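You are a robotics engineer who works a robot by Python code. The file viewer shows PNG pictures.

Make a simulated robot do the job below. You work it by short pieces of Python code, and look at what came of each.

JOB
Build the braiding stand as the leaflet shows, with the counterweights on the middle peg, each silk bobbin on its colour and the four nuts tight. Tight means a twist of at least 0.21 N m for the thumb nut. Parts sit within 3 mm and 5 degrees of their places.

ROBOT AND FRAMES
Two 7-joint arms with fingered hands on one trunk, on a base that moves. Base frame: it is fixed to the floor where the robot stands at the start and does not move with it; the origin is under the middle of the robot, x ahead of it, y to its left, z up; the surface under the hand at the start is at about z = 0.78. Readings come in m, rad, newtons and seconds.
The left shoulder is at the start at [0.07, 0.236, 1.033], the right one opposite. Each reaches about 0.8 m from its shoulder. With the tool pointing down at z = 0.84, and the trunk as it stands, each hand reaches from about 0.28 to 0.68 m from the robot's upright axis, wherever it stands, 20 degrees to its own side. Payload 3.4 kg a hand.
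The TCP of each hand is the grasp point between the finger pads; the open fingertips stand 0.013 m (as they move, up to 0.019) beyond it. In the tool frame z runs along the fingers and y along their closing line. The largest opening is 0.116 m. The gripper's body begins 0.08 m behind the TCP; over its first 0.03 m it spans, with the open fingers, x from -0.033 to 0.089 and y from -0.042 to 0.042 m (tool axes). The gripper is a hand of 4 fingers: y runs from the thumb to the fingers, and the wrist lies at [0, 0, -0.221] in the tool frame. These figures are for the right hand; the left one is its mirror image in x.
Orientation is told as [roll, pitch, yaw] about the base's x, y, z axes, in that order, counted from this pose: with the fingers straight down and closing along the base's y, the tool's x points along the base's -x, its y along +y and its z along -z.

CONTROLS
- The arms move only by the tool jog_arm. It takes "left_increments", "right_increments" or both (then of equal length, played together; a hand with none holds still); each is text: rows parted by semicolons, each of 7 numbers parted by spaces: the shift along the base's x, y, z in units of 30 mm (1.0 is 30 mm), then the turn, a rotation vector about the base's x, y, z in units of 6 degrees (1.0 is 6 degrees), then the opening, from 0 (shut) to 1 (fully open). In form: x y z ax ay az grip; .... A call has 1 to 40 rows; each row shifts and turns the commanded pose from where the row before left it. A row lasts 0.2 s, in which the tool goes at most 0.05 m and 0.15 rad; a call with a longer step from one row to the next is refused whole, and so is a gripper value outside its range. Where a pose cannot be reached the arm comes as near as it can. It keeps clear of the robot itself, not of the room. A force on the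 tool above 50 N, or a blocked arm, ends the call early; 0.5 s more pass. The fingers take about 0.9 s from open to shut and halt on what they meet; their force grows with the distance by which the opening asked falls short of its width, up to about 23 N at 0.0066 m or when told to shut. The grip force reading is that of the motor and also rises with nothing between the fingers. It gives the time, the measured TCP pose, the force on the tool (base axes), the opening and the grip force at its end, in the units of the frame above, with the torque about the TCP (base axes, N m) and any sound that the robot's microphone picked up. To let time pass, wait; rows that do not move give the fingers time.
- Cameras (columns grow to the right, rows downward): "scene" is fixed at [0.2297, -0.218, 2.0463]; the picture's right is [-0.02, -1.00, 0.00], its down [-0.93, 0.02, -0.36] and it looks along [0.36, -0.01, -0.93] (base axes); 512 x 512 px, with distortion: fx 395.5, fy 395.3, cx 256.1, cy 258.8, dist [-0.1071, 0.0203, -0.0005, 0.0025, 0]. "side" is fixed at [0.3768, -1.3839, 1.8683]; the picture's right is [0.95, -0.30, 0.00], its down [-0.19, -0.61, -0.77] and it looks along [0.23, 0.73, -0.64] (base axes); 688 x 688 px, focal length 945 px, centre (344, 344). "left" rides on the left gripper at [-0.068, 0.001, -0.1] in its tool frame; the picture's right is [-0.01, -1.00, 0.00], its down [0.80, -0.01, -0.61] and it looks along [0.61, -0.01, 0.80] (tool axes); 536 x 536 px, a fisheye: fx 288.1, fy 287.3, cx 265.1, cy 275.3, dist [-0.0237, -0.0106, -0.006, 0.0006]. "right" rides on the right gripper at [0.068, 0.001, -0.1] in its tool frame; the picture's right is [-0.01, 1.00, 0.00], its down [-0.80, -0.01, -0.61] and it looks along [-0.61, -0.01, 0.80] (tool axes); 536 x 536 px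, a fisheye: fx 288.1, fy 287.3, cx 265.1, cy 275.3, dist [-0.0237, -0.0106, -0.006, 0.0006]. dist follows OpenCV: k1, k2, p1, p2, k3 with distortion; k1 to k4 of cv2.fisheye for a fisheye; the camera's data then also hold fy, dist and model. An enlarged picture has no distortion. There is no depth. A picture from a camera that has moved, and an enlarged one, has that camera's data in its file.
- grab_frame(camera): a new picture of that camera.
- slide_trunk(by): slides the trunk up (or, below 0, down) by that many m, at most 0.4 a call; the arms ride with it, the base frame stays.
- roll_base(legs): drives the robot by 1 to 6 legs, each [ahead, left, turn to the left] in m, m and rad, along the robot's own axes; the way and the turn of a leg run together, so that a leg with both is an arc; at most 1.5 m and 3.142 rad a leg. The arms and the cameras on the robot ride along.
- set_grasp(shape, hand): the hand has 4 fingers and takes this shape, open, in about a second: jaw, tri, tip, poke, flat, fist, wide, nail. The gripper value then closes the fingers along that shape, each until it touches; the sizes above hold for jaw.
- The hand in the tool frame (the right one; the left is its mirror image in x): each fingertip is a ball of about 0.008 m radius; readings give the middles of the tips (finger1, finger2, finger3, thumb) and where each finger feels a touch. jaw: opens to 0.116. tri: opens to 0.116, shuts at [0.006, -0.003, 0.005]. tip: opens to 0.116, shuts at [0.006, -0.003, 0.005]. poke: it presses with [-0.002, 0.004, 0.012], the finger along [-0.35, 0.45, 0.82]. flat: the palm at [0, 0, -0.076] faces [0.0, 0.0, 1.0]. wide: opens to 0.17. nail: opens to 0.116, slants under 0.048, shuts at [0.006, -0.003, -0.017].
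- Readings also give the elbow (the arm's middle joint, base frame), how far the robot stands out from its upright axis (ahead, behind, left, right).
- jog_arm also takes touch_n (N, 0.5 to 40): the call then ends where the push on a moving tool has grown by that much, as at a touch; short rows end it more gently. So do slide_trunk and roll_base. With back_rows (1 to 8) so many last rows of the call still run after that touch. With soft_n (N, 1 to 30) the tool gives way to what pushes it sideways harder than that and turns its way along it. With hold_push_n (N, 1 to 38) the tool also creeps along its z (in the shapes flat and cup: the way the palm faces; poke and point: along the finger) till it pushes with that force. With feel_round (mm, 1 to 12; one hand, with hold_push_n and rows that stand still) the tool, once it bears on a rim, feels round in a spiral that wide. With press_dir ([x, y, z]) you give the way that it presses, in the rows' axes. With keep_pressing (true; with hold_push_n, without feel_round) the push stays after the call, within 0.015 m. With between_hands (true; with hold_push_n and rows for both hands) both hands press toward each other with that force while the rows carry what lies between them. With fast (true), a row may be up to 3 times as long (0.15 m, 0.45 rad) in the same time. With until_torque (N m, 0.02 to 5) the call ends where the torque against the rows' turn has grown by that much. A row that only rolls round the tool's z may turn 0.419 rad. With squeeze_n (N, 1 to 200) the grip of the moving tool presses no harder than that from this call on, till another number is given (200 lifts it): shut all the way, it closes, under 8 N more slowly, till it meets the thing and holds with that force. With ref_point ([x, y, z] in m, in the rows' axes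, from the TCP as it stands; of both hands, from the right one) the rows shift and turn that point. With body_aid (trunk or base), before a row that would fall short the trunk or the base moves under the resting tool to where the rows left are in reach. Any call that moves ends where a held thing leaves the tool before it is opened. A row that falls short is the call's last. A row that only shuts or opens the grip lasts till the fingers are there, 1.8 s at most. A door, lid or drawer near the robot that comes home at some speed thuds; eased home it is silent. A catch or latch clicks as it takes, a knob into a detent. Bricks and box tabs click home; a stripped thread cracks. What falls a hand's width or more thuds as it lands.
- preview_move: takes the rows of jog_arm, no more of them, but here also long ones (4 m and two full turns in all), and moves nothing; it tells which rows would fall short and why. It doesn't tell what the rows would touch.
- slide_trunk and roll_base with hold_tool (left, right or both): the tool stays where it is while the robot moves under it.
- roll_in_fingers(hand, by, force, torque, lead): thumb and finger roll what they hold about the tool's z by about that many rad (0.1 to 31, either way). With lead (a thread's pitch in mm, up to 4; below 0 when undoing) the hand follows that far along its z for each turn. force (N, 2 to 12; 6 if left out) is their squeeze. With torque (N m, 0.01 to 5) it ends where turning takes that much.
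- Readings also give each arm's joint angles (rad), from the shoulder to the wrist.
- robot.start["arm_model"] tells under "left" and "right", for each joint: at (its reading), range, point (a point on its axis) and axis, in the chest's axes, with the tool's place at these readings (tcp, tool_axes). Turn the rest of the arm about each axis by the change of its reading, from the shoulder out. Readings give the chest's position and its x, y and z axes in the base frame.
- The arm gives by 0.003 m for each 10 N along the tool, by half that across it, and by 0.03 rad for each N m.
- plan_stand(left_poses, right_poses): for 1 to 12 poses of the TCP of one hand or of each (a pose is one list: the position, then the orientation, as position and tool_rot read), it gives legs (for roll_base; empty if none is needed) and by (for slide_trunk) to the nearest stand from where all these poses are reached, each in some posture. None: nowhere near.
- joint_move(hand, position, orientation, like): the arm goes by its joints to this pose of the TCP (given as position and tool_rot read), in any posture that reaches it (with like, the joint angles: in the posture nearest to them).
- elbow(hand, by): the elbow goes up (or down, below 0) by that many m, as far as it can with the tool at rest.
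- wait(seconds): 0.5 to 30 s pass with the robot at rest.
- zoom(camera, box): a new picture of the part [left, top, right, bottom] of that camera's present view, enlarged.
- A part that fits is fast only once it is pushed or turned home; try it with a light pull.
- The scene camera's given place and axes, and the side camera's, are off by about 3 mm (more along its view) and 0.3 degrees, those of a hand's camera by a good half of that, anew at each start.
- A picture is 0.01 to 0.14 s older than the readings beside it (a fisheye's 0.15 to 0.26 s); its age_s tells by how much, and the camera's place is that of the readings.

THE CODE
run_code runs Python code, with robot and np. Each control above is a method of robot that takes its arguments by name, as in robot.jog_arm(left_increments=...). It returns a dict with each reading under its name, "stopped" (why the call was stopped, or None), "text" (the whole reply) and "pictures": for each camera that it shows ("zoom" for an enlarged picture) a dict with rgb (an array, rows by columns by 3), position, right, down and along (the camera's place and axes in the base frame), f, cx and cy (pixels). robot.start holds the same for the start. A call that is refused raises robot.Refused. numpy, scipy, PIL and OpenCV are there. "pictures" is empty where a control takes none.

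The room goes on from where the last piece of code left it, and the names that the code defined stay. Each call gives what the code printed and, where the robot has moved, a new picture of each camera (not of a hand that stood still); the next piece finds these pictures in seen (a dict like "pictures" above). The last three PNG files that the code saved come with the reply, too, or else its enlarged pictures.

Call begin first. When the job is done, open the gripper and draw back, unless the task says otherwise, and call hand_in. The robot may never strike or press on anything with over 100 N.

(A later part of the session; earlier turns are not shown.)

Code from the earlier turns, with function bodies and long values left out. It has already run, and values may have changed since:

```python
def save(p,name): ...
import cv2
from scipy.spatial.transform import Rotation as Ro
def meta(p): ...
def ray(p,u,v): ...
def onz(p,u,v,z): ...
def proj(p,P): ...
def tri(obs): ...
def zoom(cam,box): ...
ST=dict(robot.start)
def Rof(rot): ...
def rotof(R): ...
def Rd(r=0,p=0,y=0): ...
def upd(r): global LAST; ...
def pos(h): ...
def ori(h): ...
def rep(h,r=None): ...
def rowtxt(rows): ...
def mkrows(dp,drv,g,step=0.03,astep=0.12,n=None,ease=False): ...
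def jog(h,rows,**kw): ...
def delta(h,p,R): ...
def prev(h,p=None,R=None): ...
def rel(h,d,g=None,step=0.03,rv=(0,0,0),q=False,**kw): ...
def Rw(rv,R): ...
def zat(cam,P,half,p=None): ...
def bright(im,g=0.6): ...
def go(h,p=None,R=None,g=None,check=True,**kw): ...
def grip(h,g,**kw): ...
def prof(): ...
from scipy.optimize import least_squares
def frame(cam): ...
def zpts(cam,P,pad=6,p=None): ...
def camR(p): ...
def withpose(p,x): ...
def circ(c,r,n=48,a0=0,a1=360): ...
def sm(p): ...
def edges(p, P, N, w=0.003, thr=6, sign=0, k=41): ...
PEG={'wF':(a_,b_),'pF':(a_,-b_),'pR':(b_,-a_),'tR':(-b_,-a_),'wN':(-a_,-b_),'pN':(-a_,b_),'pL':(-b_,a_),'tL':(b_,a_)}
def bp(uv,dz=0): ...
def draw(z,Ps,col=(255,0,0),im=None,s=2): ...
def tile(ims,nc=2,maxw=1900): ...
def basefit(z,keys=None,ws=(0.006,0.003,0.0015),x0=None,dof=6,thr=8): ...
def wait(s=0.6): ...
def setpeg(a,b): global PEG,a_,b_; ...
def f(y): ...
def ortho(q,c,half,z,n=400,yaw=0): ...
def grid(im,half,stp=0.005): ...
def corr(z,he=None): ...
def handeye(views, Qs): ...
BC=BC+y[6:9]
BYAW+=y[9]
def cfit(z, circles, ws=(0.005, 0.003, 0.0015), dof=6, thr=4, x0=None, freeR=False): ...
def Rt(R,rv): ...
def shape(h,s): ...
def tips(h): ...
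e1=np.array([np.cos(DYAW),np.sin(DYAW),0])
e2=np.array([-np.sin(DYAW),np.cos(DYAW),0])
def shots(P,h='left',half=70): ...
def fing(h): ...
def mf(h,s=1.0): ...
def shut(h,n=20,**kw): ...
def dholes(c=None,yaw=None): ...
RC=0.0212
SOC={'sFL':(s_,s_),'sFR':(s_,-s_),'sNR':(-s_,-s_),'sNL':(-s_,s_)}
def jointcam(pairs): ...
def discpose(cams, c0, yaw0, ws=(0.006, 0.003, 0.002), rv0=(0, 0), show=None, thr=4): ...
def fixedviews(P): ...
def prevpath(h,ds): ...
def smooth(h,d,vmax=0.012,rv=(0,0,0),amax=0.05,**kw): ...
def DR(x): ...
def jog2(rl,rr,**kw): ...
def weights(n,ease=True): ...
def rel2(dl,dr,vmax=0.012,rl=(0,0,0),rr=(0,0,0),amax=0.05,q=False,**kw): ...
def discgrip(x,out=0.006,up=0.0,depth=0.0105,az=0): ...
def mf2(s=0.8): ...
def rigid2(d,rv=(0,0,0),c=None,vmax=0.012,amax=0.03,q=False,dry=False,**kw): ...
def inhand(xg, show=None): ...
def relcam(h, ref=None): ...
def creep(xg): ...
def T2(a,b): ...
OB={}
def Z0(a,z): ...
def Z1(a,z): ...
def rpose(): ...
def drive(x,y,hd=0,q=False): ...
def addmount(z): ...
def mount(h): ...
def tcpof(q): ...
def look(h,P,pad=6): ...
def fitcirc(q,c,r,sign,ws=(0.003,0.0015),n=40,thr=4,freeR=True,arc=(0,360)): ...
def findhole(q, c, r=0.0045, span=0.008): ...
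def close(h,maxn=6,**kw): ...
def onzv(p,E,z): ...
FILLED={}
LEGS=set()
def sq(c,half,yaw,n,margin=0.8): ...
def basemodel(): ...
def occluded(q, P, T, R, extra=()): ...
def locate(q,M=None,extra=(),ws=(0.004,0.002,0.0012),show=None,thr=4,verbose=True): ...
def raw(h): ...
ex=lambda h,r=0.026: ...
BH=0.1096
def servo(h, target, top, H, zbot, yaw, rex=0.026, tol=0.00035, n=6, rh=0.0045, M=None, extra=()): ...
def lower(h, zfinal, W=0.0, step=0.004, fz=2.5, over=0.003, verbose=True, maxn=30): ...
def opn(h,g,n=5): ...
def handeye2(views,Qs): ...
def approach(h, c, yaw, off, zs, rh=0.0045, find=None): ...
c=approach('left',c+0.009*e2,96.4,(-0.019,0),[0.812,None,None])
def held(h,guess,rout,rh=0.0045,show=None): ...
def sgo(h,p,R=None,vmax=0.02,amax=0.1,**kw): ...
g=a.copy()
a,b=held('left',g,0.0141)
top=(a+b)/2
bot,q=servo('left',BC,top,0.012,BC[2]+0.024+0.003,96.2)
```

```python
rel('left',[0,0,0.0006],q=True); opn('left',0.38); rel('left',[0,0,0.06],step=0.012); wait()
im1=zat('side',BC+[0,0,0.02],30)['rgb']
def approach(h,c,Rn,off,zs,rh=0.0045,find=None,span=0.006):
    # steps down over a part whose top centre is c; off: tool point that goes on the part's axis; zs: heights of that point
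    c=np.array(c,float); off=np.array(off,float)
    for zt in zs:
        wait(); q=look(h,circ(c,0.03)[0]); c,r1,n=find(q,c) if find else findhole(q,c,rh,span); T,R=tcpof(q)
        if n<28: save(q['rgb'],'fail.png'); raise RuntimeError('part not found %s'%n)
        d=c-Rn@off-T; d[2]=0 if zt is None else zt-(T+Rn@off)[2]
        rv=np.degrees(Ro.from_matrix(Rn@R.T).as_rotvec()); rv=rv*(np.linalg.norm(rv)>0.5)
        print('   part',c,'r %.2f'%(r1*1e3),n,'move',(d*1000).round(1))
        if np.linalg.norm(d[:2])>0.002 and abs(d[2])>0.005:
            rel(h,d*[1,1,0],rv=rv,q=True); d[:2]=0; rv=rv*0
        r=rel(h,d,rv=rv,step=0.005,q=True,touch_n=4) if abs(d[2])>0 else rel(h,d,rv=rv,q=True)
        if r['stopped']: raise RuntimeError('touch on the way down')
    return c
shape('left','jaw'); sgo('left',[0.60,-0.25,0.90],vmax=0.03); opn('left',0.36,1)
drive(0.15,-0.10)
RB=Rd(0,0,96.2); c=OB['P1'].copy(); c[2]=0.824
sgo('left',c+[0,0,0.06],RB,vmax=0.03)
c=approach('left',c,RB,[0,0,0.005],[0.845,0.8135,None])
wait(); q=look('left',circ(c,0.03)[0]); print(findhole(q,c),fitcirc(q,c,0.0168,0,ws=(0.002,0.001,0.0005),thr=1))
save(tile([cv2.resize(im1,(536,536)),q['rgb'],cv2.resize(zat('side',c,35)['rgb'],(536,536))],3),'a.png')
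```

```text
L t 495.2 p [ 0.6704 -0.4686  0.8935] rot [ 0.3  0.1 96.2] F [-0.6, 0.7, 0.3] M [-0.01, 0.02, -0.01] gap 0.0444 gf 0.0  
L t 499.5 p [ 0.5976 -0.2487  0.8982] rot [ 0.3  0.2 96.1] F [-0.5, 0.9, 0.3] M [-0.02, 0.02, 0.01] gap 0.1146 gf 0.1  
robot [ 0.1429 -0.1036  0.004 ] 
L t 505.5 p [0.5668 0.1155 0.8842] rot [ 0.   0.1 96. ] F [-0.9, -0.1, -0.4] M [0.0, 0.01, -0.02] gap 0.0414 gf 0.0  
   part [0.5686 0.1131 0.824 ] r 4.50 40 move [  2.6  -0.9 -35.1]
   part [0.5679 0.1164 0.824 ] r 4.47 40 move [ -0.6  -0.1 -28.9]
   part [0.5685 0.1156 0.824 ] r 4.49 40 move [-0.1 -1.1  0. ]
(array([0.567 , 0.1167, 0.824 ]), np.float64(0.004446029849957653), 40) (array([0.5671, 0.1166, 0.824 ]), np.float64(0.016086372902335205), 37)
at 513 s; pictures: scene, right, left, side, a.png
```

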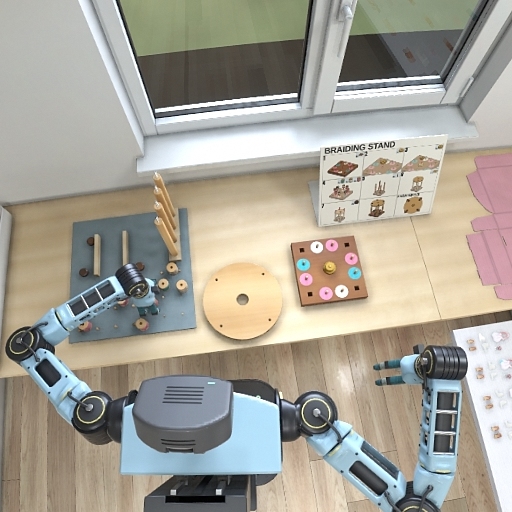

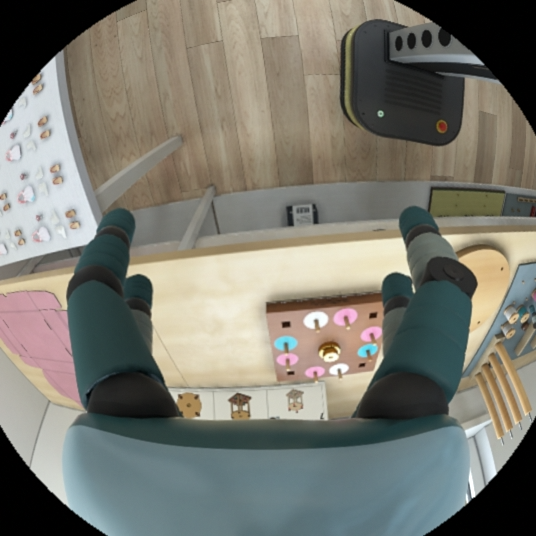

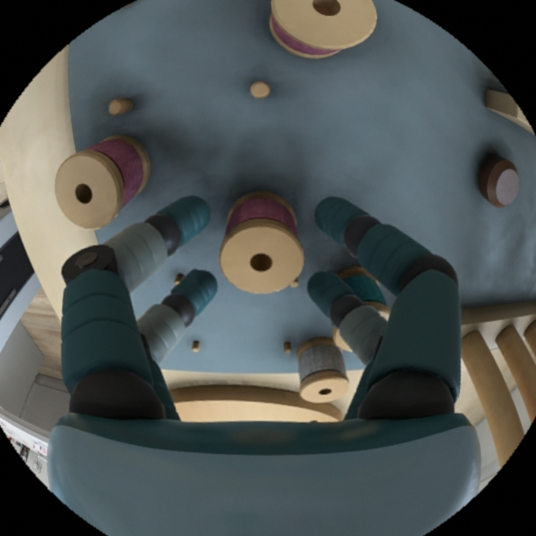

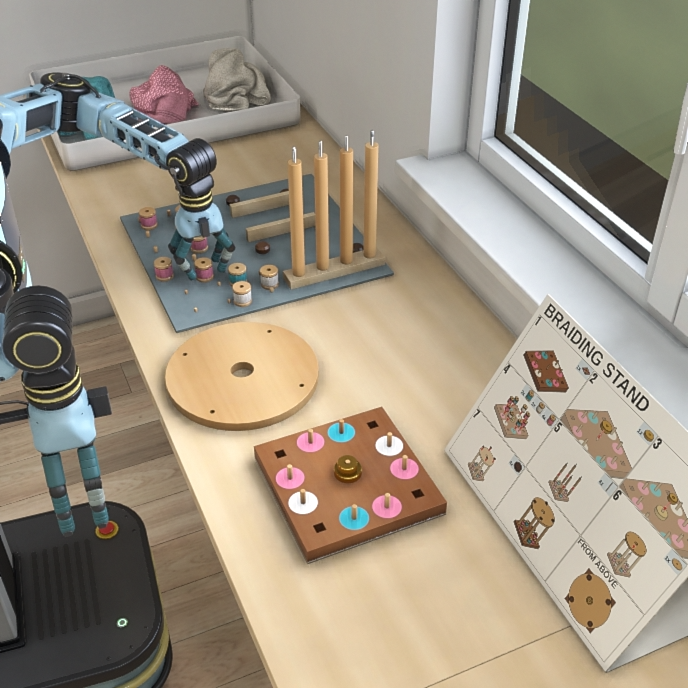

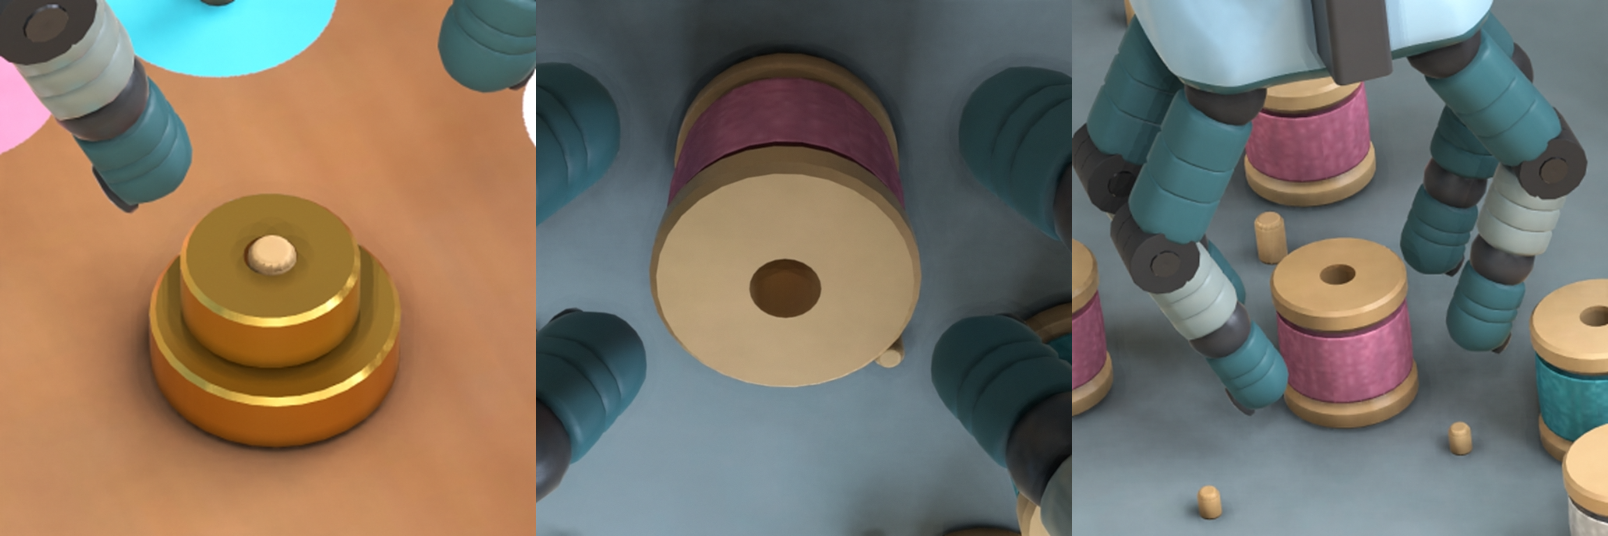

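```python
close('left',squeeze_n=12); print(LAST['left_mean force'])
g=np.array([0,0,-0.005]); a,b=held('left',g,0.0162)
smooth('left',[0,0,0.055],0.008); print(mf('left')); fing('left')
a,b=held('left',g,0.0162)
q=look('left',circ(pos('left')-[0,0,0.01],0.035)[0]); T,R=tcpof(q); c=T+R@a
im=draw(q,np.vstack([circ(c,0.0162)[0],circ(c+R@[0,0,0.037],0.017)[0],circ(c+R@[0,0,0.032],0.017)[0]]),s=1)
qs=corr(zpts('side',circ(c-[0,0,0.02],0.04)[0])); c1,r1,n1=findhole(qs,c); print(c1-c,r1,n1)
im2=draw(qs,np.vstack([circ(c1,0.0162)[0],circ(c1-[0,0,0.037],0.017)[0]]),s=1)
save(tile([im,im2]),'a.png')
```

```text
tips [[-0.0187, 0.0119, 0.0038], [0.019, 0.0091, 0.0029], [0.0194, -0.0108, 0.0039], [-0.0183, -0.0095, 0.0023]] touch [[-0.0141, 0.009, 0.0034], [0.0138, 0.0079, 0.0029], [0.0139, -0.0075, 0.0047], [-0.0149, -0.0069, 0.0032]] gap 0.0113 gf 8.1
[-0.37, 0.09, 0.2]
   held: plane [ 1.54  0.24 -5.  ] by size [ 0.77  0.23 -6.06] rh 4.56 rout 16.39 40 58 hole-rim [-0.02  0.07  0.  ]
L t 525.1 p [0.5693 0.1137 0.8729] rot [-0.1  0.1 96. ] F [-0.2, -0.6, -0.4] M [0.0, 0.01, -0.01] gap 0.0113 gf 8.2  
[ 0.29  0.12 -0.3 ]
   tips [[-0.0187, 0.0119, 0.0038], [0.019, 0.0091, 0.0029], [0.0194, -0.0108, 0.0039], [-0.0183, -0.0095, 0.0023]] touch [[-0.0137, 0.0087, 0.0043], [0.0144, 0.0074, 0.0033], [0.0148, -0.0081, 0.0038], [-0.0155, -0.0075, 0.0033]] gap 0.0113 gf 8.6
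   held: plane [ 1.53  0.24 -5.  ] by size [ 0.8   0.23 -6.01] rh 4.55 rout 16.38 40 58 hole-rim [-0.02  0.06  0.  ]
[0.0004 0.0041 0.    ] 0.004430320504615963 40
at 526 s; pictures: scene, left, side, a.png
```

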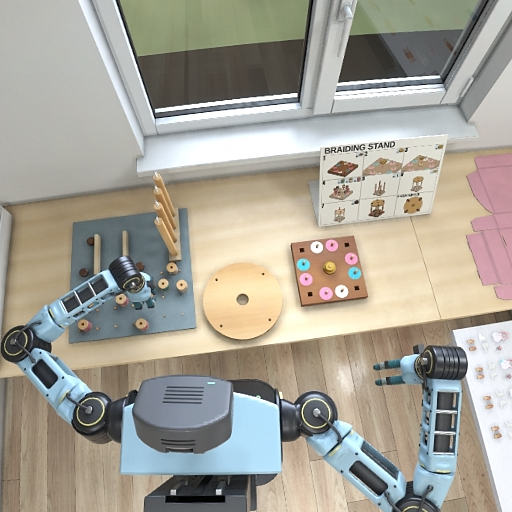

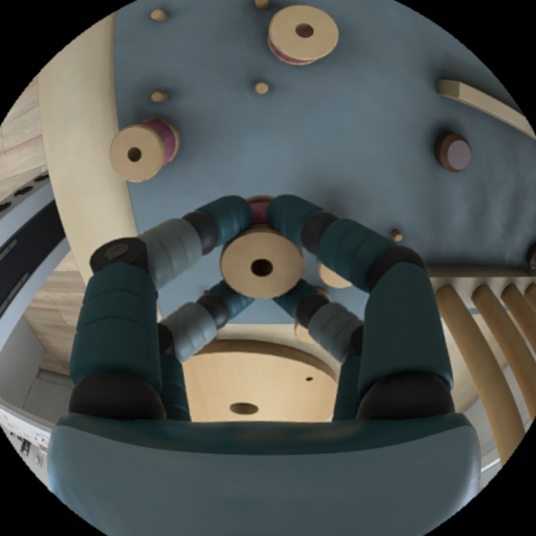

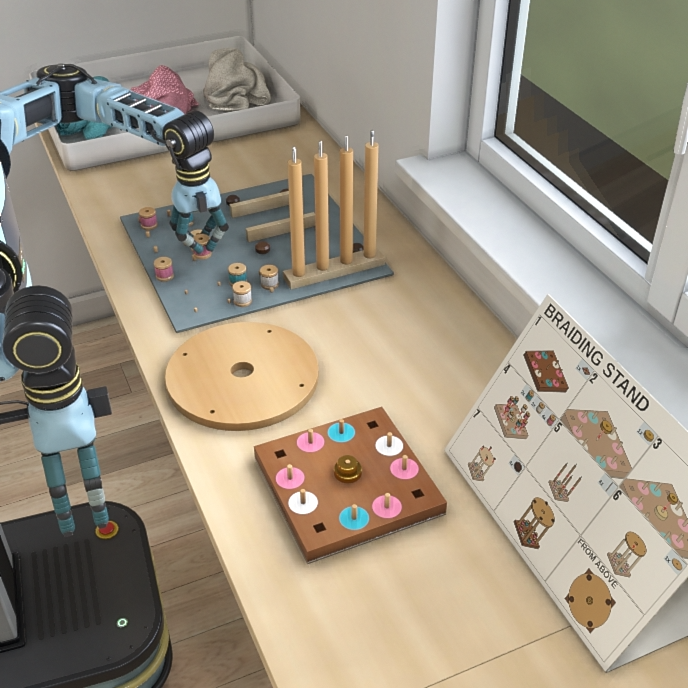

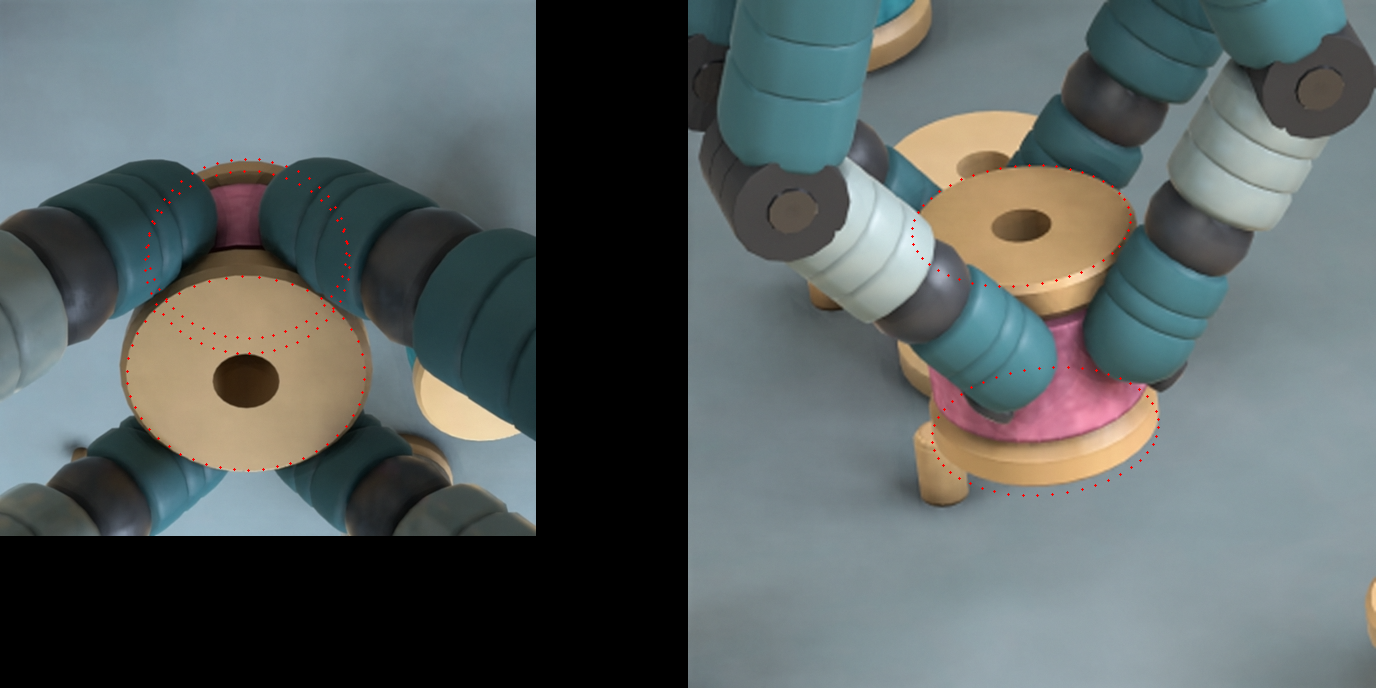

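```python
def basemodel():
    M=[circ(bp(v),RC,40)+(-1,'c') for k,v in PEG.items()]
    for k,v in SOC.items():
        if k not in LEGS: M.append(sq(bp(v),0.0075,BYAW,7,0.7)+(1,'s'))
    M.append(sq(bp((0,0)),BH,BYAW,30,0.95)+(1,'b'))
    return M
def occl():
    S=[(BC+[0,0,0.01],0.025)]
    for k in FILLED: S+=[(bp(PEG[k],z_),0.0185) for z_ in(0.008,0.016,0.024,0.032)]
    for k in LEGS: S+=[(bp(SOC[k],z_),0.016) for z_ in np.arange(0.005,0.25,0.012)]
    return S
def servo(h,target,top,H,zbot,Rn,rex=0.021,tol=0.0004,n=7,ax=None):
    ax=np.array([0,0,1.]) if ax is None else ax
    for i in range(n):
        wait(); ex_=[(pos(h)+ori(h)@(top+ax*s),rex) for s in np.linspace(0.004,H-0.004,max(3,int(H/0.012)))]
        q=locate(raw(h),extra=ex_+occl(),verbose=(i==0))
        T,R=tcpof(q); bot=T+R@(top+ax*H); e=np.array([target[0],target[1],zbot])-bot
        rv=np.degrees(Ro.from_matrix(Rn@R.T).as_rotvec())
        print('   servo err',(e*1000).round(2),'rot',rv.round(2))
        if np.linalg.norm(e[:2])<tol and abs(e[2])<0.0015: return bot,q
        if np.linalg.norm(rv)<0.6: rv=rv*0
        rel(h,e*[1,1,1 if abs(e[2])>0.001 else 0]*(1 if np.linalg.norm(e)>0.0015 else 0.8),step=0.006,rv=rv,q=True)
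    return (bot if np.linalg.norm(e[:2])<0.0007 else None),q
def place_bobbin(k,g,Rn=RB,ax=None):
    h='left'; ax=np.array([0,0,1.]) if ax is None else ax
    p=pos(h); zc=0.893
    if p[2]<zc-0.003: smooth(h,[0,0,zc-p[2]],0.012)
    rp=rpose(); sgo(h,[min(max(p[0],0.54),0.58),rp[1]+0.2,zc],Rn,vmax=0.025)
    drive(0.21,-0.46)
    tg=bp(PEG[k]); off=Rn@(g+ax*0.036)
    sgo(h,np.r_[tg[:2]-off[:2],zc],Rn,vmax=0.025); wait()
    a,b=held(h,g,0.0162); assert np.linalg.norm(b-g)<0.0015
    bot,q=servo(h,tg,b,0.036,BC[2]+0.024+0.003,Rn,ax=ax)
    if bot is None: raise RuntimeError('servo did not settle')
    z0=pos(h)[2]; ok=lower(h,z0-(bot[2]-BC[2]),W=0.3,step=0.004,verbose=False); print('   seated',ok,'sank %.1f of %.1f'%((z0-pos(h)[2])*1e3,(bot[2]-BC[2])*1e3),LAST[h+'_mean force'])
    if not ok: return False
    rel(h,[0,0,0.0004],q=True); opn(h,0.30); fing(h); rel(h,[0,0,0.055],step=0.012,q=True); FILLED[k]=1; wait()
    return True
ok=place_bobbin('pF',b)
save(zat('side',BC+[0,0,0.02],100)['rgb'],'a.png')
```

```text
L t 527.0 p [0.5696 0.1144 0.8955] rot [-0.1  0.1 96. ] F [0.0, 0.1, -1.2] M [0.01, 0.03, -0.01] gap 0.0113 gf 8.9  
L t 527.8 p [0.5693 0.0957 0.8909] rot [ 0.  -0.1 96.5] F [-0.4, -0.5, -0.4] M [-0.01, 0.04, 0.0] gap 0.0113 gf 8.2  
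robot [ 0.2143 -0.4708  0.005 ] 
L t 533.7 p [ 0.756  -0.4868  0.8925] rot [ 0.  -0.1 96.4] F [0.2, 0.2, -0.5] M [-0.01, -0.03, 0.01] gap 0.0107 gf 8.4  
   held: plane [ 0.84 -0.17 -6.01] by size [ 0.72 -0.17 -6.18] rh 4.50 rout 16.23 40 54 hole-rim [-0.08  0.08  0.  ]
   locate [1.2 0.1 0.6] [-0.21 -0.12  0.15] {np.str_('b'): (37, 0.09), np.str_('s'): (55, -0.17), np.str_('c'): (159, 0.08)} mad 0.15
   servo err [ -0.11   1.35 -28.02] rot [ 0.28  0.15 -0.37]
   servo err [-0.61 -1.86  0.77] rot [ 0.02  0.01 -0.34]
   servo err [ 0.38  0.06 -0.57] rot [ 0.11  0.07 -0.31]
   seated True sank 28.6 of 27.6 [0.12, 0.09, 5.22]
   tips [[-0.0195, 0.0261, 0.0041], [0.0194, 0.026, 0.0043], [0.0189, -0.0256, 0.0039], [-0.019, -0.0253, 0.0047]] touch None gap 0.0367 gf 0.0
at 561 s; pictures: scene, right, left, side, a.png
```

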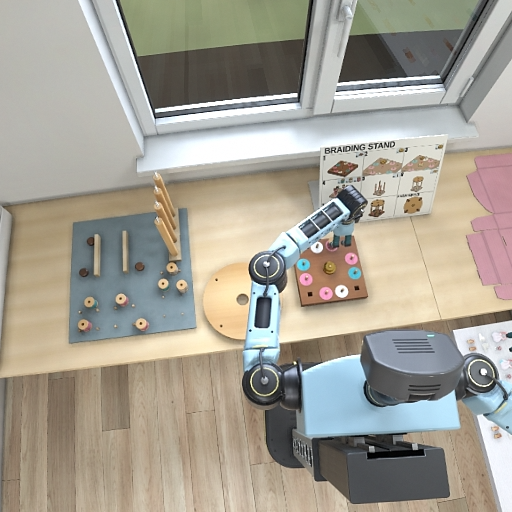

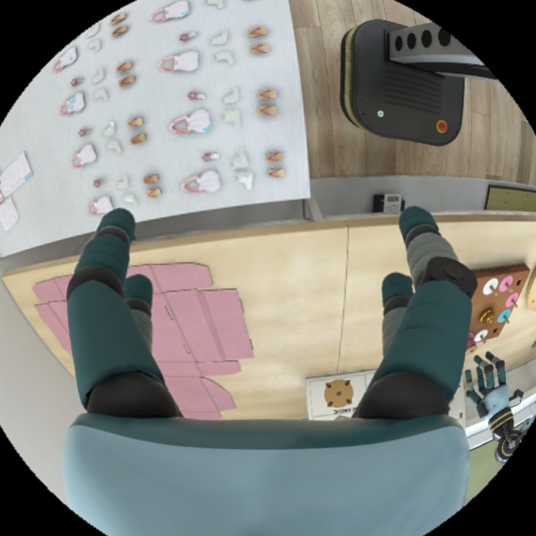

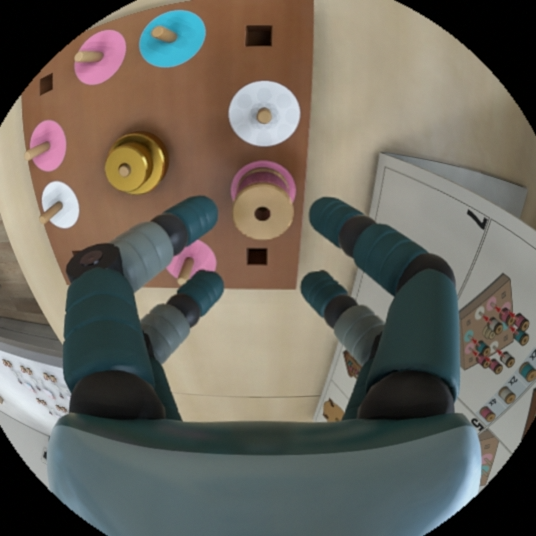

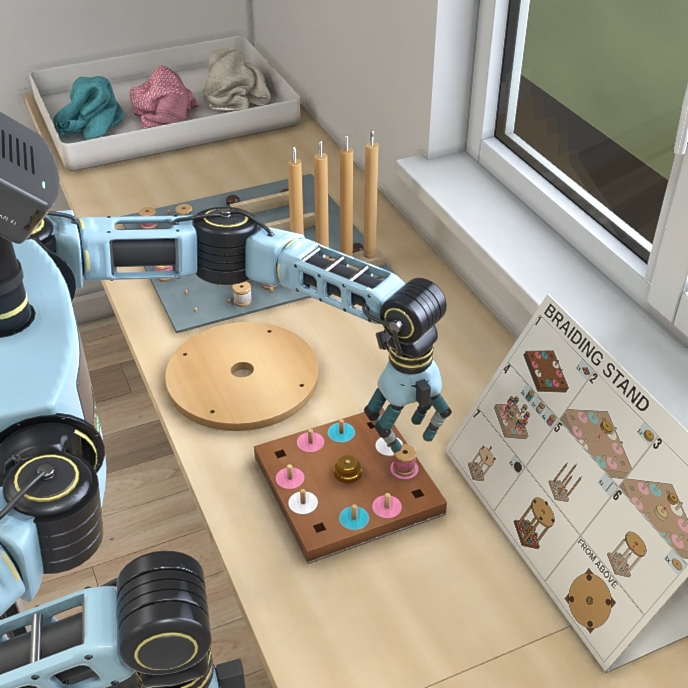

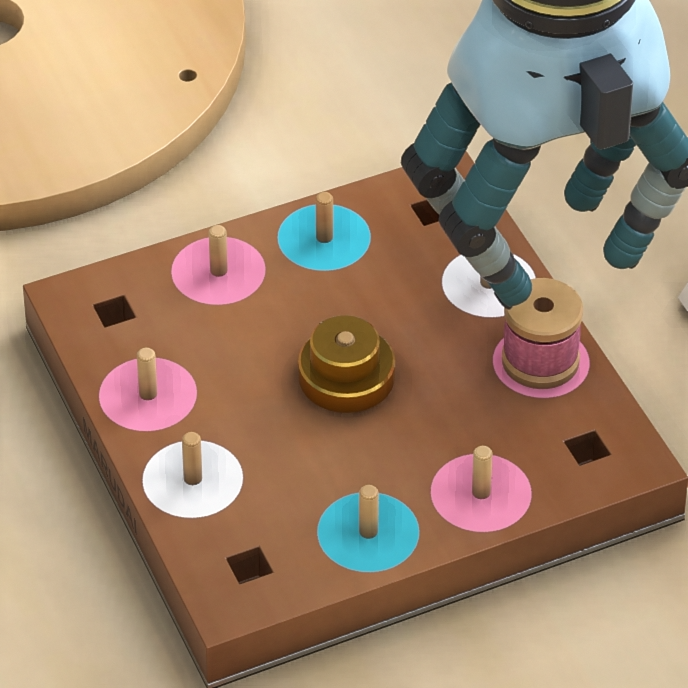

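```python
def pick_bobbin(name,Rn=RB,stand=(0.15,-0.10),gopen=0.36):
    h='left'; rp=rpose(); p=pos(h)
    if p[2]<0.89: rel(h,[0,0,0.895-p[2]],step=0.015,q=True)
    if rp[1]<-0.3:
        sgo(h,[0.61,rp[1]+0.21,0.90],RB,vmax=0.035); drive(*stand)
    opn(h,gopen,1)
    c=OB[name].copy(); c[2]=0.8235; off=np.array([0,0,0.005])
    sgo(h,c+[0,0,0.06]-Rn@off,Rn,vmax=0.03)
    c=approach(h,c,Rn,off,[0.845,0.8135,None])
    close(h,squeeze_n=12)
    t=LAST.get(h+'_touch'); assert t is not None and sum(x is not None for x in t)>=3
    ax=Rn.T@[0,0,-1.]; g=off-ax*0.0105
    smooth(h,[0,0,0.02],0.006); wait()
    a,b=held(h,g,0.0162); return b,ax
for name,k in [('P2','pR'),('Wh2','wN')]:
    g,ax=pick_bobbin(name); ok=place_bobbin(k,g)
    if not ok: break
save(zat('side',BC+[0,0,0.02],100)['rgb'],'a.png')
```

```text
L t 564.9 p [ 0.6091 -0.2613  0.9012] rot [ 0.1 -0.1 96. ] F [-0.5, -0.3, -0.8] M [0.0, 0.0, 0.03] gap 0.0366 gf 0.0  
robot [ 0.145  -0.0944 -0.005 ] 
L t 569.8 p [0.4924 0.143  0.8882] rot [-0.3  0.1 96.4] F [-1.0, -0.2, -0.6] M [0.0, 0.0, -0.01] gap 0.0425 gf 0.1  
   part [0.4949 0.1405 0.8235] r 4.45 40 move [  2.7  -1.7 -36.1]
   part [0.4948 0.1414 0.8235] r 4.50 40 move [ -0.5   0.1 -33.2]
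   part [0.4955 0.141  0.8235] r 4.47 40 move [-0.2  0.2  0. ]
   tips [[-0.0192, 0.0101, 0.0027], [0.0192, 0.011, 0.0027], [0.0192, -0.0132, 0.0044], [-0.0189, -0.0097, 0.0029]] touch [[-0.0149, 0.0071, 0.0037], [0.0138, 0.0087, 0.0033], [0.0143, -0.0086, 0.004], [-0.0149, -0.0089, 0.0026]] gap 0.0121 gf 8.8
L t 587.8 p [0.4948 0.1412 0.838 ] rot [-0.2 -0.1 96.4] F [-0.2, -0.6, -0.3] M [0.01, 0.0, -0.01] gap 0.0121 gf 8.6  
   held: plane [ 0.77 -1.29 -5.5 ] by size [ 1.6  -1.31 -4.33] rh 4.45 rout 16.00 40 58 hole-rim [0.04 0.05 0.  ]
L t 590.4 p [0.4946 0.1405 0.8941] rot [-0.3 -0.1 96.4] F [1.2, -0.6, 0.3] M [-0.02, -0.01, -0.02] gap 0.0121 gf 8.6  
L t 591.5 p [0.5404 0.1049 0.894 ] rot [ 0.4  0.3 96.2] F [-0.2, -0.1, -0.3] M [-0.02, 0.01, 0.01] gap 0.0113 gf 8.8  
robot [ 0.2094 -0.4552 -0.014 ] 
L t 597.8 p [ 0.7024 -0.5458  0.8913] rot [ 0.1 -0.1 95.9] F [0.1, -0.6, 0.1] M [0.01, 0.0, 0.01] gap 0.0115 gf 8.1  
   held: plane [ 1.53 -1.56 -4.33] by size [ 1.74 -1.56 -4.04] rh 4.49 rout 16.15 40 52 hole-rim [0.03 0.08 0.  ]
   locate [ 0.5 -0.9  0.5] [ 0.1  -0.08  0.14] {np.str_('b'): (33, 0.0), np.str_('s'): (56, 0.01), np.str_('c'): (139, 0.03)} mad 0.13
   servo err [ -0.41  -0.08 -24.52] rot [-0.23  0.13  0.17]
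   servo err [0.79 0.07 0.21] rot [-0.06  0.04  0.18]
   servo err [-0.12  0.07 -0.24] rot [-0.07  0.05  0.16]
L t 605.7 p [ 0.7031 -0.546   0.8647] rot [-0.1 -0.1 95.9] F [-0.3, 0.2, 2.4] M [0.0, -0.04, 0.02] gap 0.0121 gf 12.2 STOP: stopped in row 2 (left hand): the force on the tool changed by as much as was asked; the commanded pose now lies on the row's line, as far along as the tool got
   seated False sank 1.3 of 27.2 [-0.3, 0.24, 2.22]
at 606 s; pictures: scene, right, left, side, a.png
```

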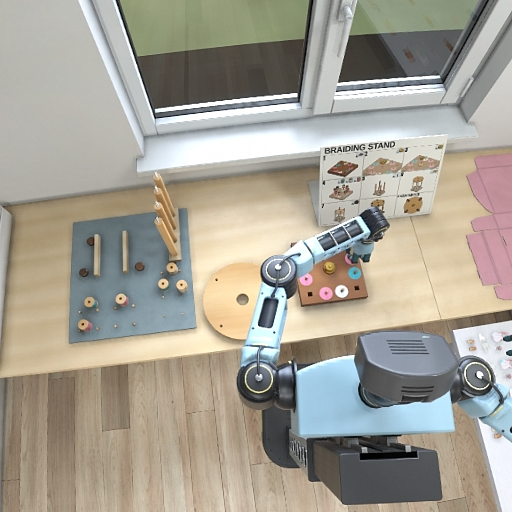

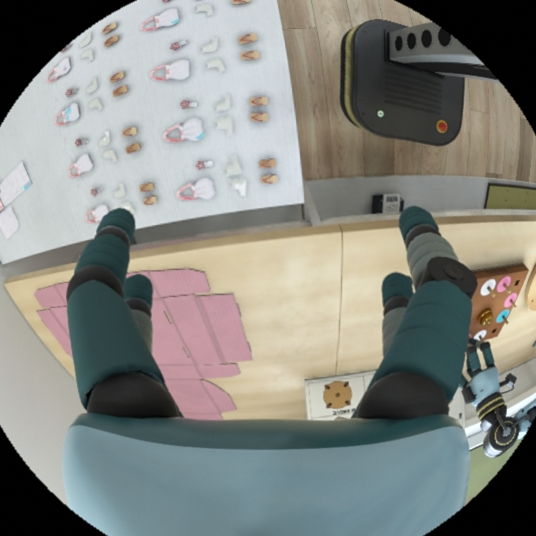

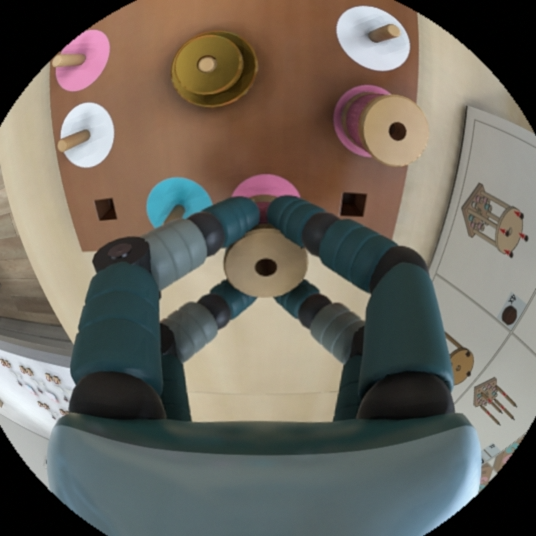

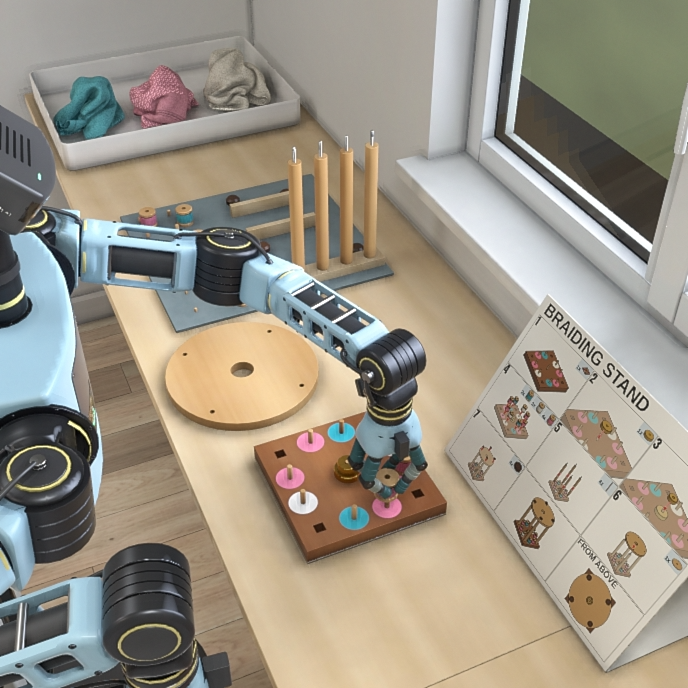

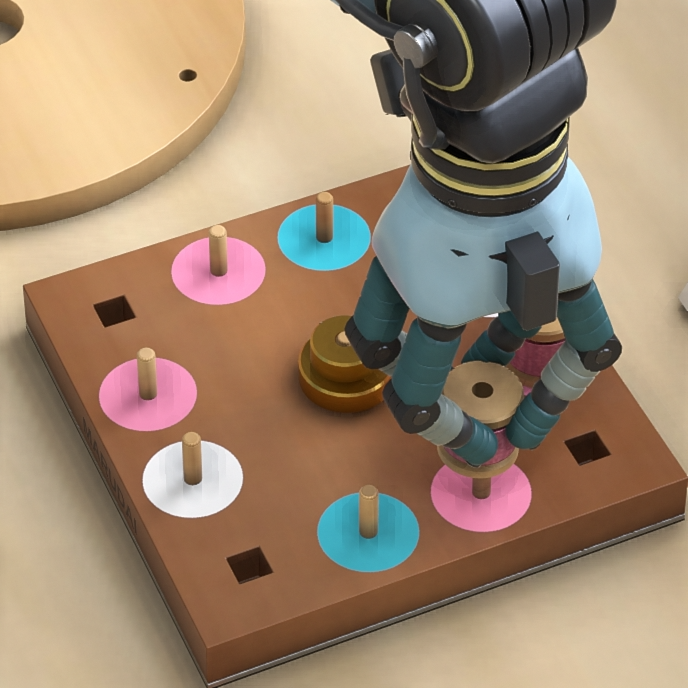

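```python
rel('left',[0,0,0.003],q=True); wait()
def bobfit(qs,top,ax=np.array([0,0,-1.]),ws=(0.003,0.0015,0.0008,0.0006),show=None,T=None,R=None):
    # top centre and axis (pointing to the foot) in world, from pictures in one frame
    x=np.r_[top,ax[0]/abs(ax[2]),ax[1]/abs(ax[2])]
    def fr(x):
        a=np.array([x[3],x[4],-1.]); a/=np.linalg.norm(a); v=np.cross([0,0,-1.],a); return Ro.from_rotvec(v).as_matrix()
    mod=[circ([0,0,0],0.0045,32)+(1,'h'),circ([0,0,0],0.0162,90)+(0,'t'),circ([0,0,-BOTD],0.0171,180)+(0,'b')]
    S=[]
    for t in np.array(ST['left_fingertips']):
        sg=np.sign(t[1]) or 1; b=np.array([t[0],sg*0.027,-0.085]); v=t-b; dd=np.linalg.norm(v); a=(0.045**2-0.052**2+dd**2)/(2*dd); hh=np.sqrt(max(0.045**2-a*a,0))
        u=v/dd; kn=b+a*u+hh*np.array([0,u[2],-u[1]])*sg
        for s in np.linspace(0,1,14): S+=[(T+R@(b+s*(kn-b)),0.012),(T+R@(kn+s*(t-kn)),0.0098)]
    for w in ws:
        D=[]
        for q in qs:
            o=np.array(q['position'])
            for P,N,sg,tg in mod:
                Rb=fr(x); Pw=P@Rb.T+x[:3]; Nw=N@Rb.T; m=np.ones(len(P),bool)
                if tg=='b': vv=o-Pw; vv[:,2]=0; m&=(vv*Nw).sum(1)/np.linalg.norm(vv,axis=1)>0.15
                d=Pw-o; L=np.linalg.norm(d,axis=1); d=d/L[:,None]
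                for c,r in S:
                    tt=d@(c-o); m&=~((np.linalg.norm((c-o)-d*tt[:,None],axis=1)<r)&(tt<L))
                if m.sum()<2: continue
                E,ok,b=edges(q,Pw[m],Nw[m],w=w if tg=='b' else min(w,0.001 if tg=='h' else 0.0006),thr=1.2,sign=sg)
                if ok.sum(): D.append((q,P[m][ok],N[m][ok],E[ok],tg))
        def f(x):
            Rb=fr(x); out=[]
            for q,P,N,E,tg in D:
                Pw=P@Rb.T+x[:3]; Tt=np.cross([0,0,1.],N)@Rb.T
                a=np.atleast_2d(proj(q,Pw)); b=np.atleast_2d(proj(q,Pw+Tt*0.001)); t=b-a; t/=np.linalg.norm(t,axis=1)[:,None]
                out.append((t[:,0]*(E-a)[:,1]-t[:,1]*(E-a)[:,0]))
            return np.concatenate(out+[x[3:]/0.1])
        s=least_squares(f,x,loss='cauchy',f_scale=0.7,x_scale=[0.001]*3+[0.02]*2); x=s.x
    Rb=fr(x); a=Rb@[0,0,-1.]
    if show: save(tile([draw(q,np.vstack([d[3] for d in D if d[0] is q]),(0,255,0),draw(q,np.vstack([m[0] for m in mod])@Rb.T+x[:3],s=1),s=1) for q in qs],len(qs)),show)
    print('   bobbin top',(R.T@(x[:3]-T)*1e3).round(2),'foot',(R.T@(x[:3]+a*0.036-T)*1e3).round(2),[(d[4],len(d[1])) for d in D],'mad %.2f'%np.median(abs(s.fun)))
    return R.T@(x[:3]-T),R.T@a
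BOTD=0.035
a,b=held('left',g,0.0162)
q=look('left',circ(pos('left')-[0,0,0.012],0.03)[0]); T,R=tcpof(q)
top,ax=bobfit([q],T+R@b,T=T,R=R,show='a.png')
qr=locate(raw('left'),extra=occl()+ex('left',0.03)); T2_,R2_=tcpof(qr)
qs=corr(zpts('side',circ(T2_-[0,0,0.015],0.04)[0]))
c=T2_+R2_@top
save(draw(qs,np.vstack([circ(c,0.0162)[0],circ(c+R2_@ax*BOTD,0.0171)[0],circ(bp(PEG['pR']),RC)[0]]),s=1),'b.png')
```

```text
held: plane [ 1.57 -1.33 -4.33] by size [ 1.37 -1.33 -4.61] rh 4.52 rout 16.25 40 54 hole-rim [0.03 0.05 0.  ]
   bobbin top [ 0.85 -1.34 -5.37] foot [ 0.33 -0.66 30.62] [('h', 32), ('t', 63), ('b', 11)] mad 0.23
   locate [ 1.1 -0.9  0.1] [-0.08  0.06  0.08] {np.str_('b'): (24, -0.04), np.str_('s'): (49, -0.03), np.str_('c'): (112, 0.04)} mad 0.13
at 607 s; pictures: scene, left, side, a.png, b.png
```

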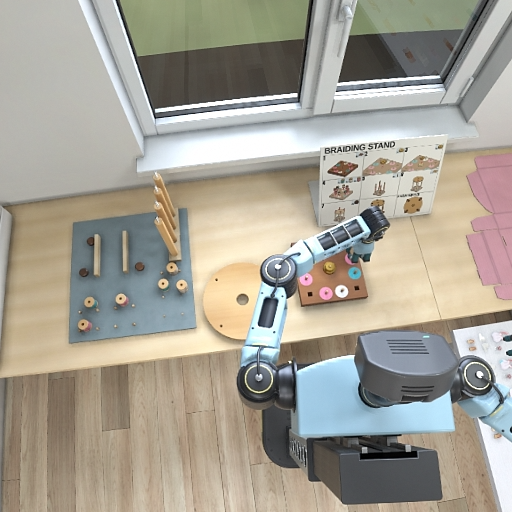

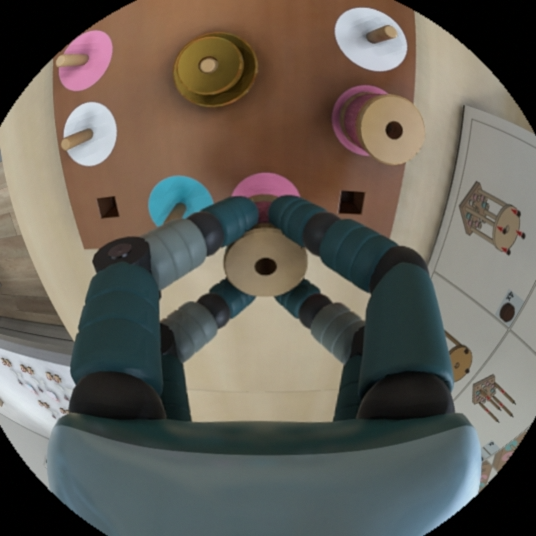

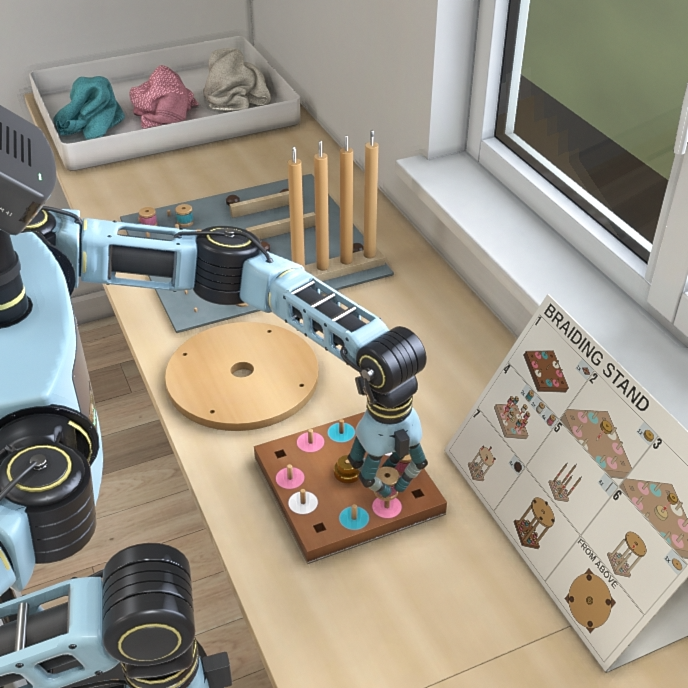

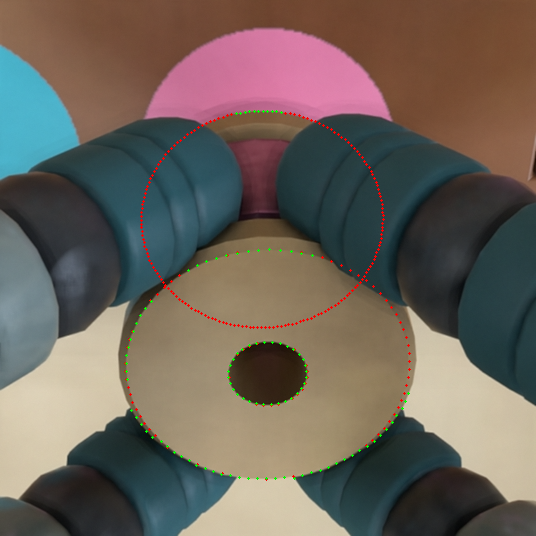

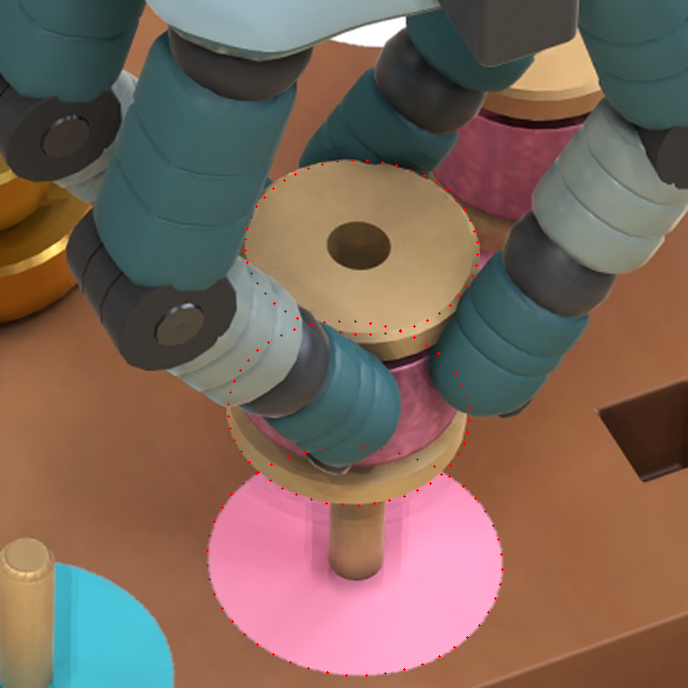

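```python
def fit_held_bobbin(g,ax):
    h='left'; a,b=held(h,g,0.0162)
    q=look(h,circ(pos(h)+ori(h)@(b+ax*0.017),0.03)[0]); T,R=tcpof(q)
    return bobfit([q],T+R@b,R@ax,T=T,R=R)
def seat_bobbin(k,g,Rn,ax):
    h='left'; tg=bp(PEG[k])
    for attempt in range(3):
        top,ax1=fit_held_bobbin(g,ax)
        v=np.cross(Rn@ax1,[0,0,-1.]); Rn1=Ro.from_rotvec(v*0.7).as_matrix()@Rn
        assert np.linalg.norm(v)<0.1
        bot,q=servo(h,tg,top,0.036,BC[2]+0.024+0.0035,Rn1,ax=ax1)
        if bot is None: raise RuntimeError('servo did not settle')
        z0=pos(h)[2]; ok=lower(h,z0-(bot[2]-BC[2]),W=0.3,step=0.004,verbose=False); sank=z0-pos(h)[2]
        print('   seated',ok,'sank %.1f of %.1f'%(sank*1e3,(bot[2]-BC[2])*1e3),LAST[h+'_mean force'])
        if ok: break
        if sank>0.007: return False
        rel(h,[0,0,0.003],q=True); wait(); g=top
    if not ok: return False
    rel(h,[0,0,0.0004],q=True); opn(h,0.30); rel(h,[0,0,0.055],step=0.012,q=True); FILLED[k]=1; wait()
    return True
def place_bobbin(k,g,Rn=RB,ax=None):
    h='left'; ax=np.array([0,0,1.]) if ax is None else ax
    p=pos(h); zc=0.895
    if p[2]<zc-0.003: smooth(h,[0,0,zc-p[2]],0.012)
    rp=rpose(); sgo(h,[min(max(p[0],0.54),0.58),rp[1]+0.2,zc],Rn,vmax=0.025)
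    drive(0.21,-0.46)
    tg=bp(PEG[k]); off=Rn@(g+ax*0.036)
    sgo(h,np.r_[tg[:2]-off[:2],zc],Rn,vmax=0.025); wait()
    return seat_bobbin(k,g,Rn,ax)
ok=seat_bobbin('pR',top,RB,ax)
if ok:
    g,ax=pick_bobbin('Wh2'); ok=place_bobbin('wN',g)
save(zat('side',BC+[0,0,0.02],100)['rgb'],'a.png')
```

```text
held: plane [ 0.77 -1.3  -5.37] by size [ 1.32 -1.31 -4.6 ] rh 4.47 rout 16.07 40 53 hole-rim [0.01 0.07 0.  ]
   bobbin top [ 0.85 -1.34 -5.31] foot [ 0.33 -0.63 30.68] [('h', 32), ('t', 60), ('b', 11)] mad 0.29
   locate [ 1.  -1.   0.1] [-0.08  0.06  0.07] {np.str_('b'): (24, -0.02), np.str_('s'): (49, -0.03), np.str_('c'): (111, 0.07)} mad 0.11
   servo err [ 1.13 -2.07 -1.29] rot [-0.57 -0.8   0.18]
   servo err [-0.35  0.63  0.68] rot [ 0.1 -0.2 -0. ]
   servo err [-0.34  0.68  0.71] rot [ 0.06 -0.22 -0.  ]
   servo err [0.38 0.07 1.41] rot [ 0.01 -0.16  0.  ]
   seated True sank 27.3 of 26.1 [0.35, -0.23, 3.36]
L t 633.7 p [ 0.6081 -0.2477  0.9013] rot [-0.5  0.2 96.1] F [0.5, -0.5, -0.3] M [0.02, 0.01, 0.01] gap 0.0346 gf 0.1  
robot [ 0.1496 -0.0959  0.003 ] 
L t 639.4 p [0.6197 0.019  0.8876] rot [ 0.2 -0.1 96.3] F [-0.5, 0.1, 0.0] M [0.01, 0.0, -0.03] gap 0.0412 gf 0.1  
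   part [0.6214 0.0179 0.8235] r 4.49 40 move [  2.1  -2.3 -38.6]
   part [0.6208 0.016  0.8235] r 4.49 40 move [ -0.8   0.3 -30.3]
   part [0.6222 0.0169 0.8235] r 4.50 40 move [ 0.8 -0.2  0. ]
   tips [[-0.0182, 0.0094, 0.0031], [0.0191, 0.0105, 0.0032], [0.0193, -0.0101, 0.0024], [-0.0195, -0.0063, 0.0032]] touch [[-0.0148, 0.008, 0.0049], [0.0143, 0.0081, 0.0032], [0.0143, -0.0066, 0.003], [-0.0155, -0.0052, 0.0067]] gap 0.0069 gf 8.8
L t 657.8 p [0.6213 0.0169 0.8383] rot [-0.1  0.  96.3] F [0.0, 1.1, -0.9] M [0.0, 0.02, -0.01] gap 0.0069 gf 8.8  
   held: plane [ 1.26  0.26 -5.5 ] by size [-0.93  0.24 -8.51] rh 4.63 rout 16.74 40 49 hole-rim [-0.23  0.13  0.  ]
L t 660.4 p [0.6199 0.017  0.8955] rot [ 0.1  0.  96.3] F [1.4, -0.4, -0.6] M [0.0, -0.01, -0.03] gap 0.0069 gf 8.8  
L t 662.2 p [0.5827 0.1057 0.8944] rot [-0.1  0.1 96.3] F [0.7, -0.3, -0.2] M [0.0, -0.02, 0.01] gap 0.0069 gf 8.4  
robot [ 0.2033 -0.4496 -0.003 ] 
L t 667.8 p [ 0.5925 -0.5071  0.8948] rot [ 0.2 -0.2 95.8] F [0.1, 0.3, 0.1] M [0.01, 0.02, 0.02] gap 0.0064 gf 8.3  
   held: plane [-1.01 -0.06 -8.51] by size [-0.93 -0.06 -8.4 ] rh 4.47 rout 16.18 40 52 hole-rim [-0.23  0.1   0.  ]
   bobbin top [ 0.   -0.06 -7.19] foot [ 0.91 -0.01 28.8 ] [('h', 32), ('t', 52), ('b', 3)] mad 0.33
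   locate [ 2.4 -0.1  0.9] [-0.12  0.14  0.09] {np.str_('b'): (26, 0.25), np.str_('s'): (56, -0.08), np.str_('c'): (152, 0.03)} mad 0.12
   servo err [ -0.74   4.58 -31.18] rot [ 1.11 -0.11  0.25]
   servo err [-0.06 -0.67  0.17] rot [ 0.16 -0.11 -0.2 ]
   servo err [-0.11 -0.66  0.09] rot [ 0.17 -0.14 -0.2 ]
   servo err [-0.09 -0.6   0.18] rot [ 0.05 -0.1  -0.22]
   servo err [0.07 0.27 0.01] rot [ 0.1  -0.02 -0.24]
   seated True sank 28.5 of 27.5 [-0.18, -0.27, 2.58]
at 693 s; pictures: scene, right, left, side, a.png
```

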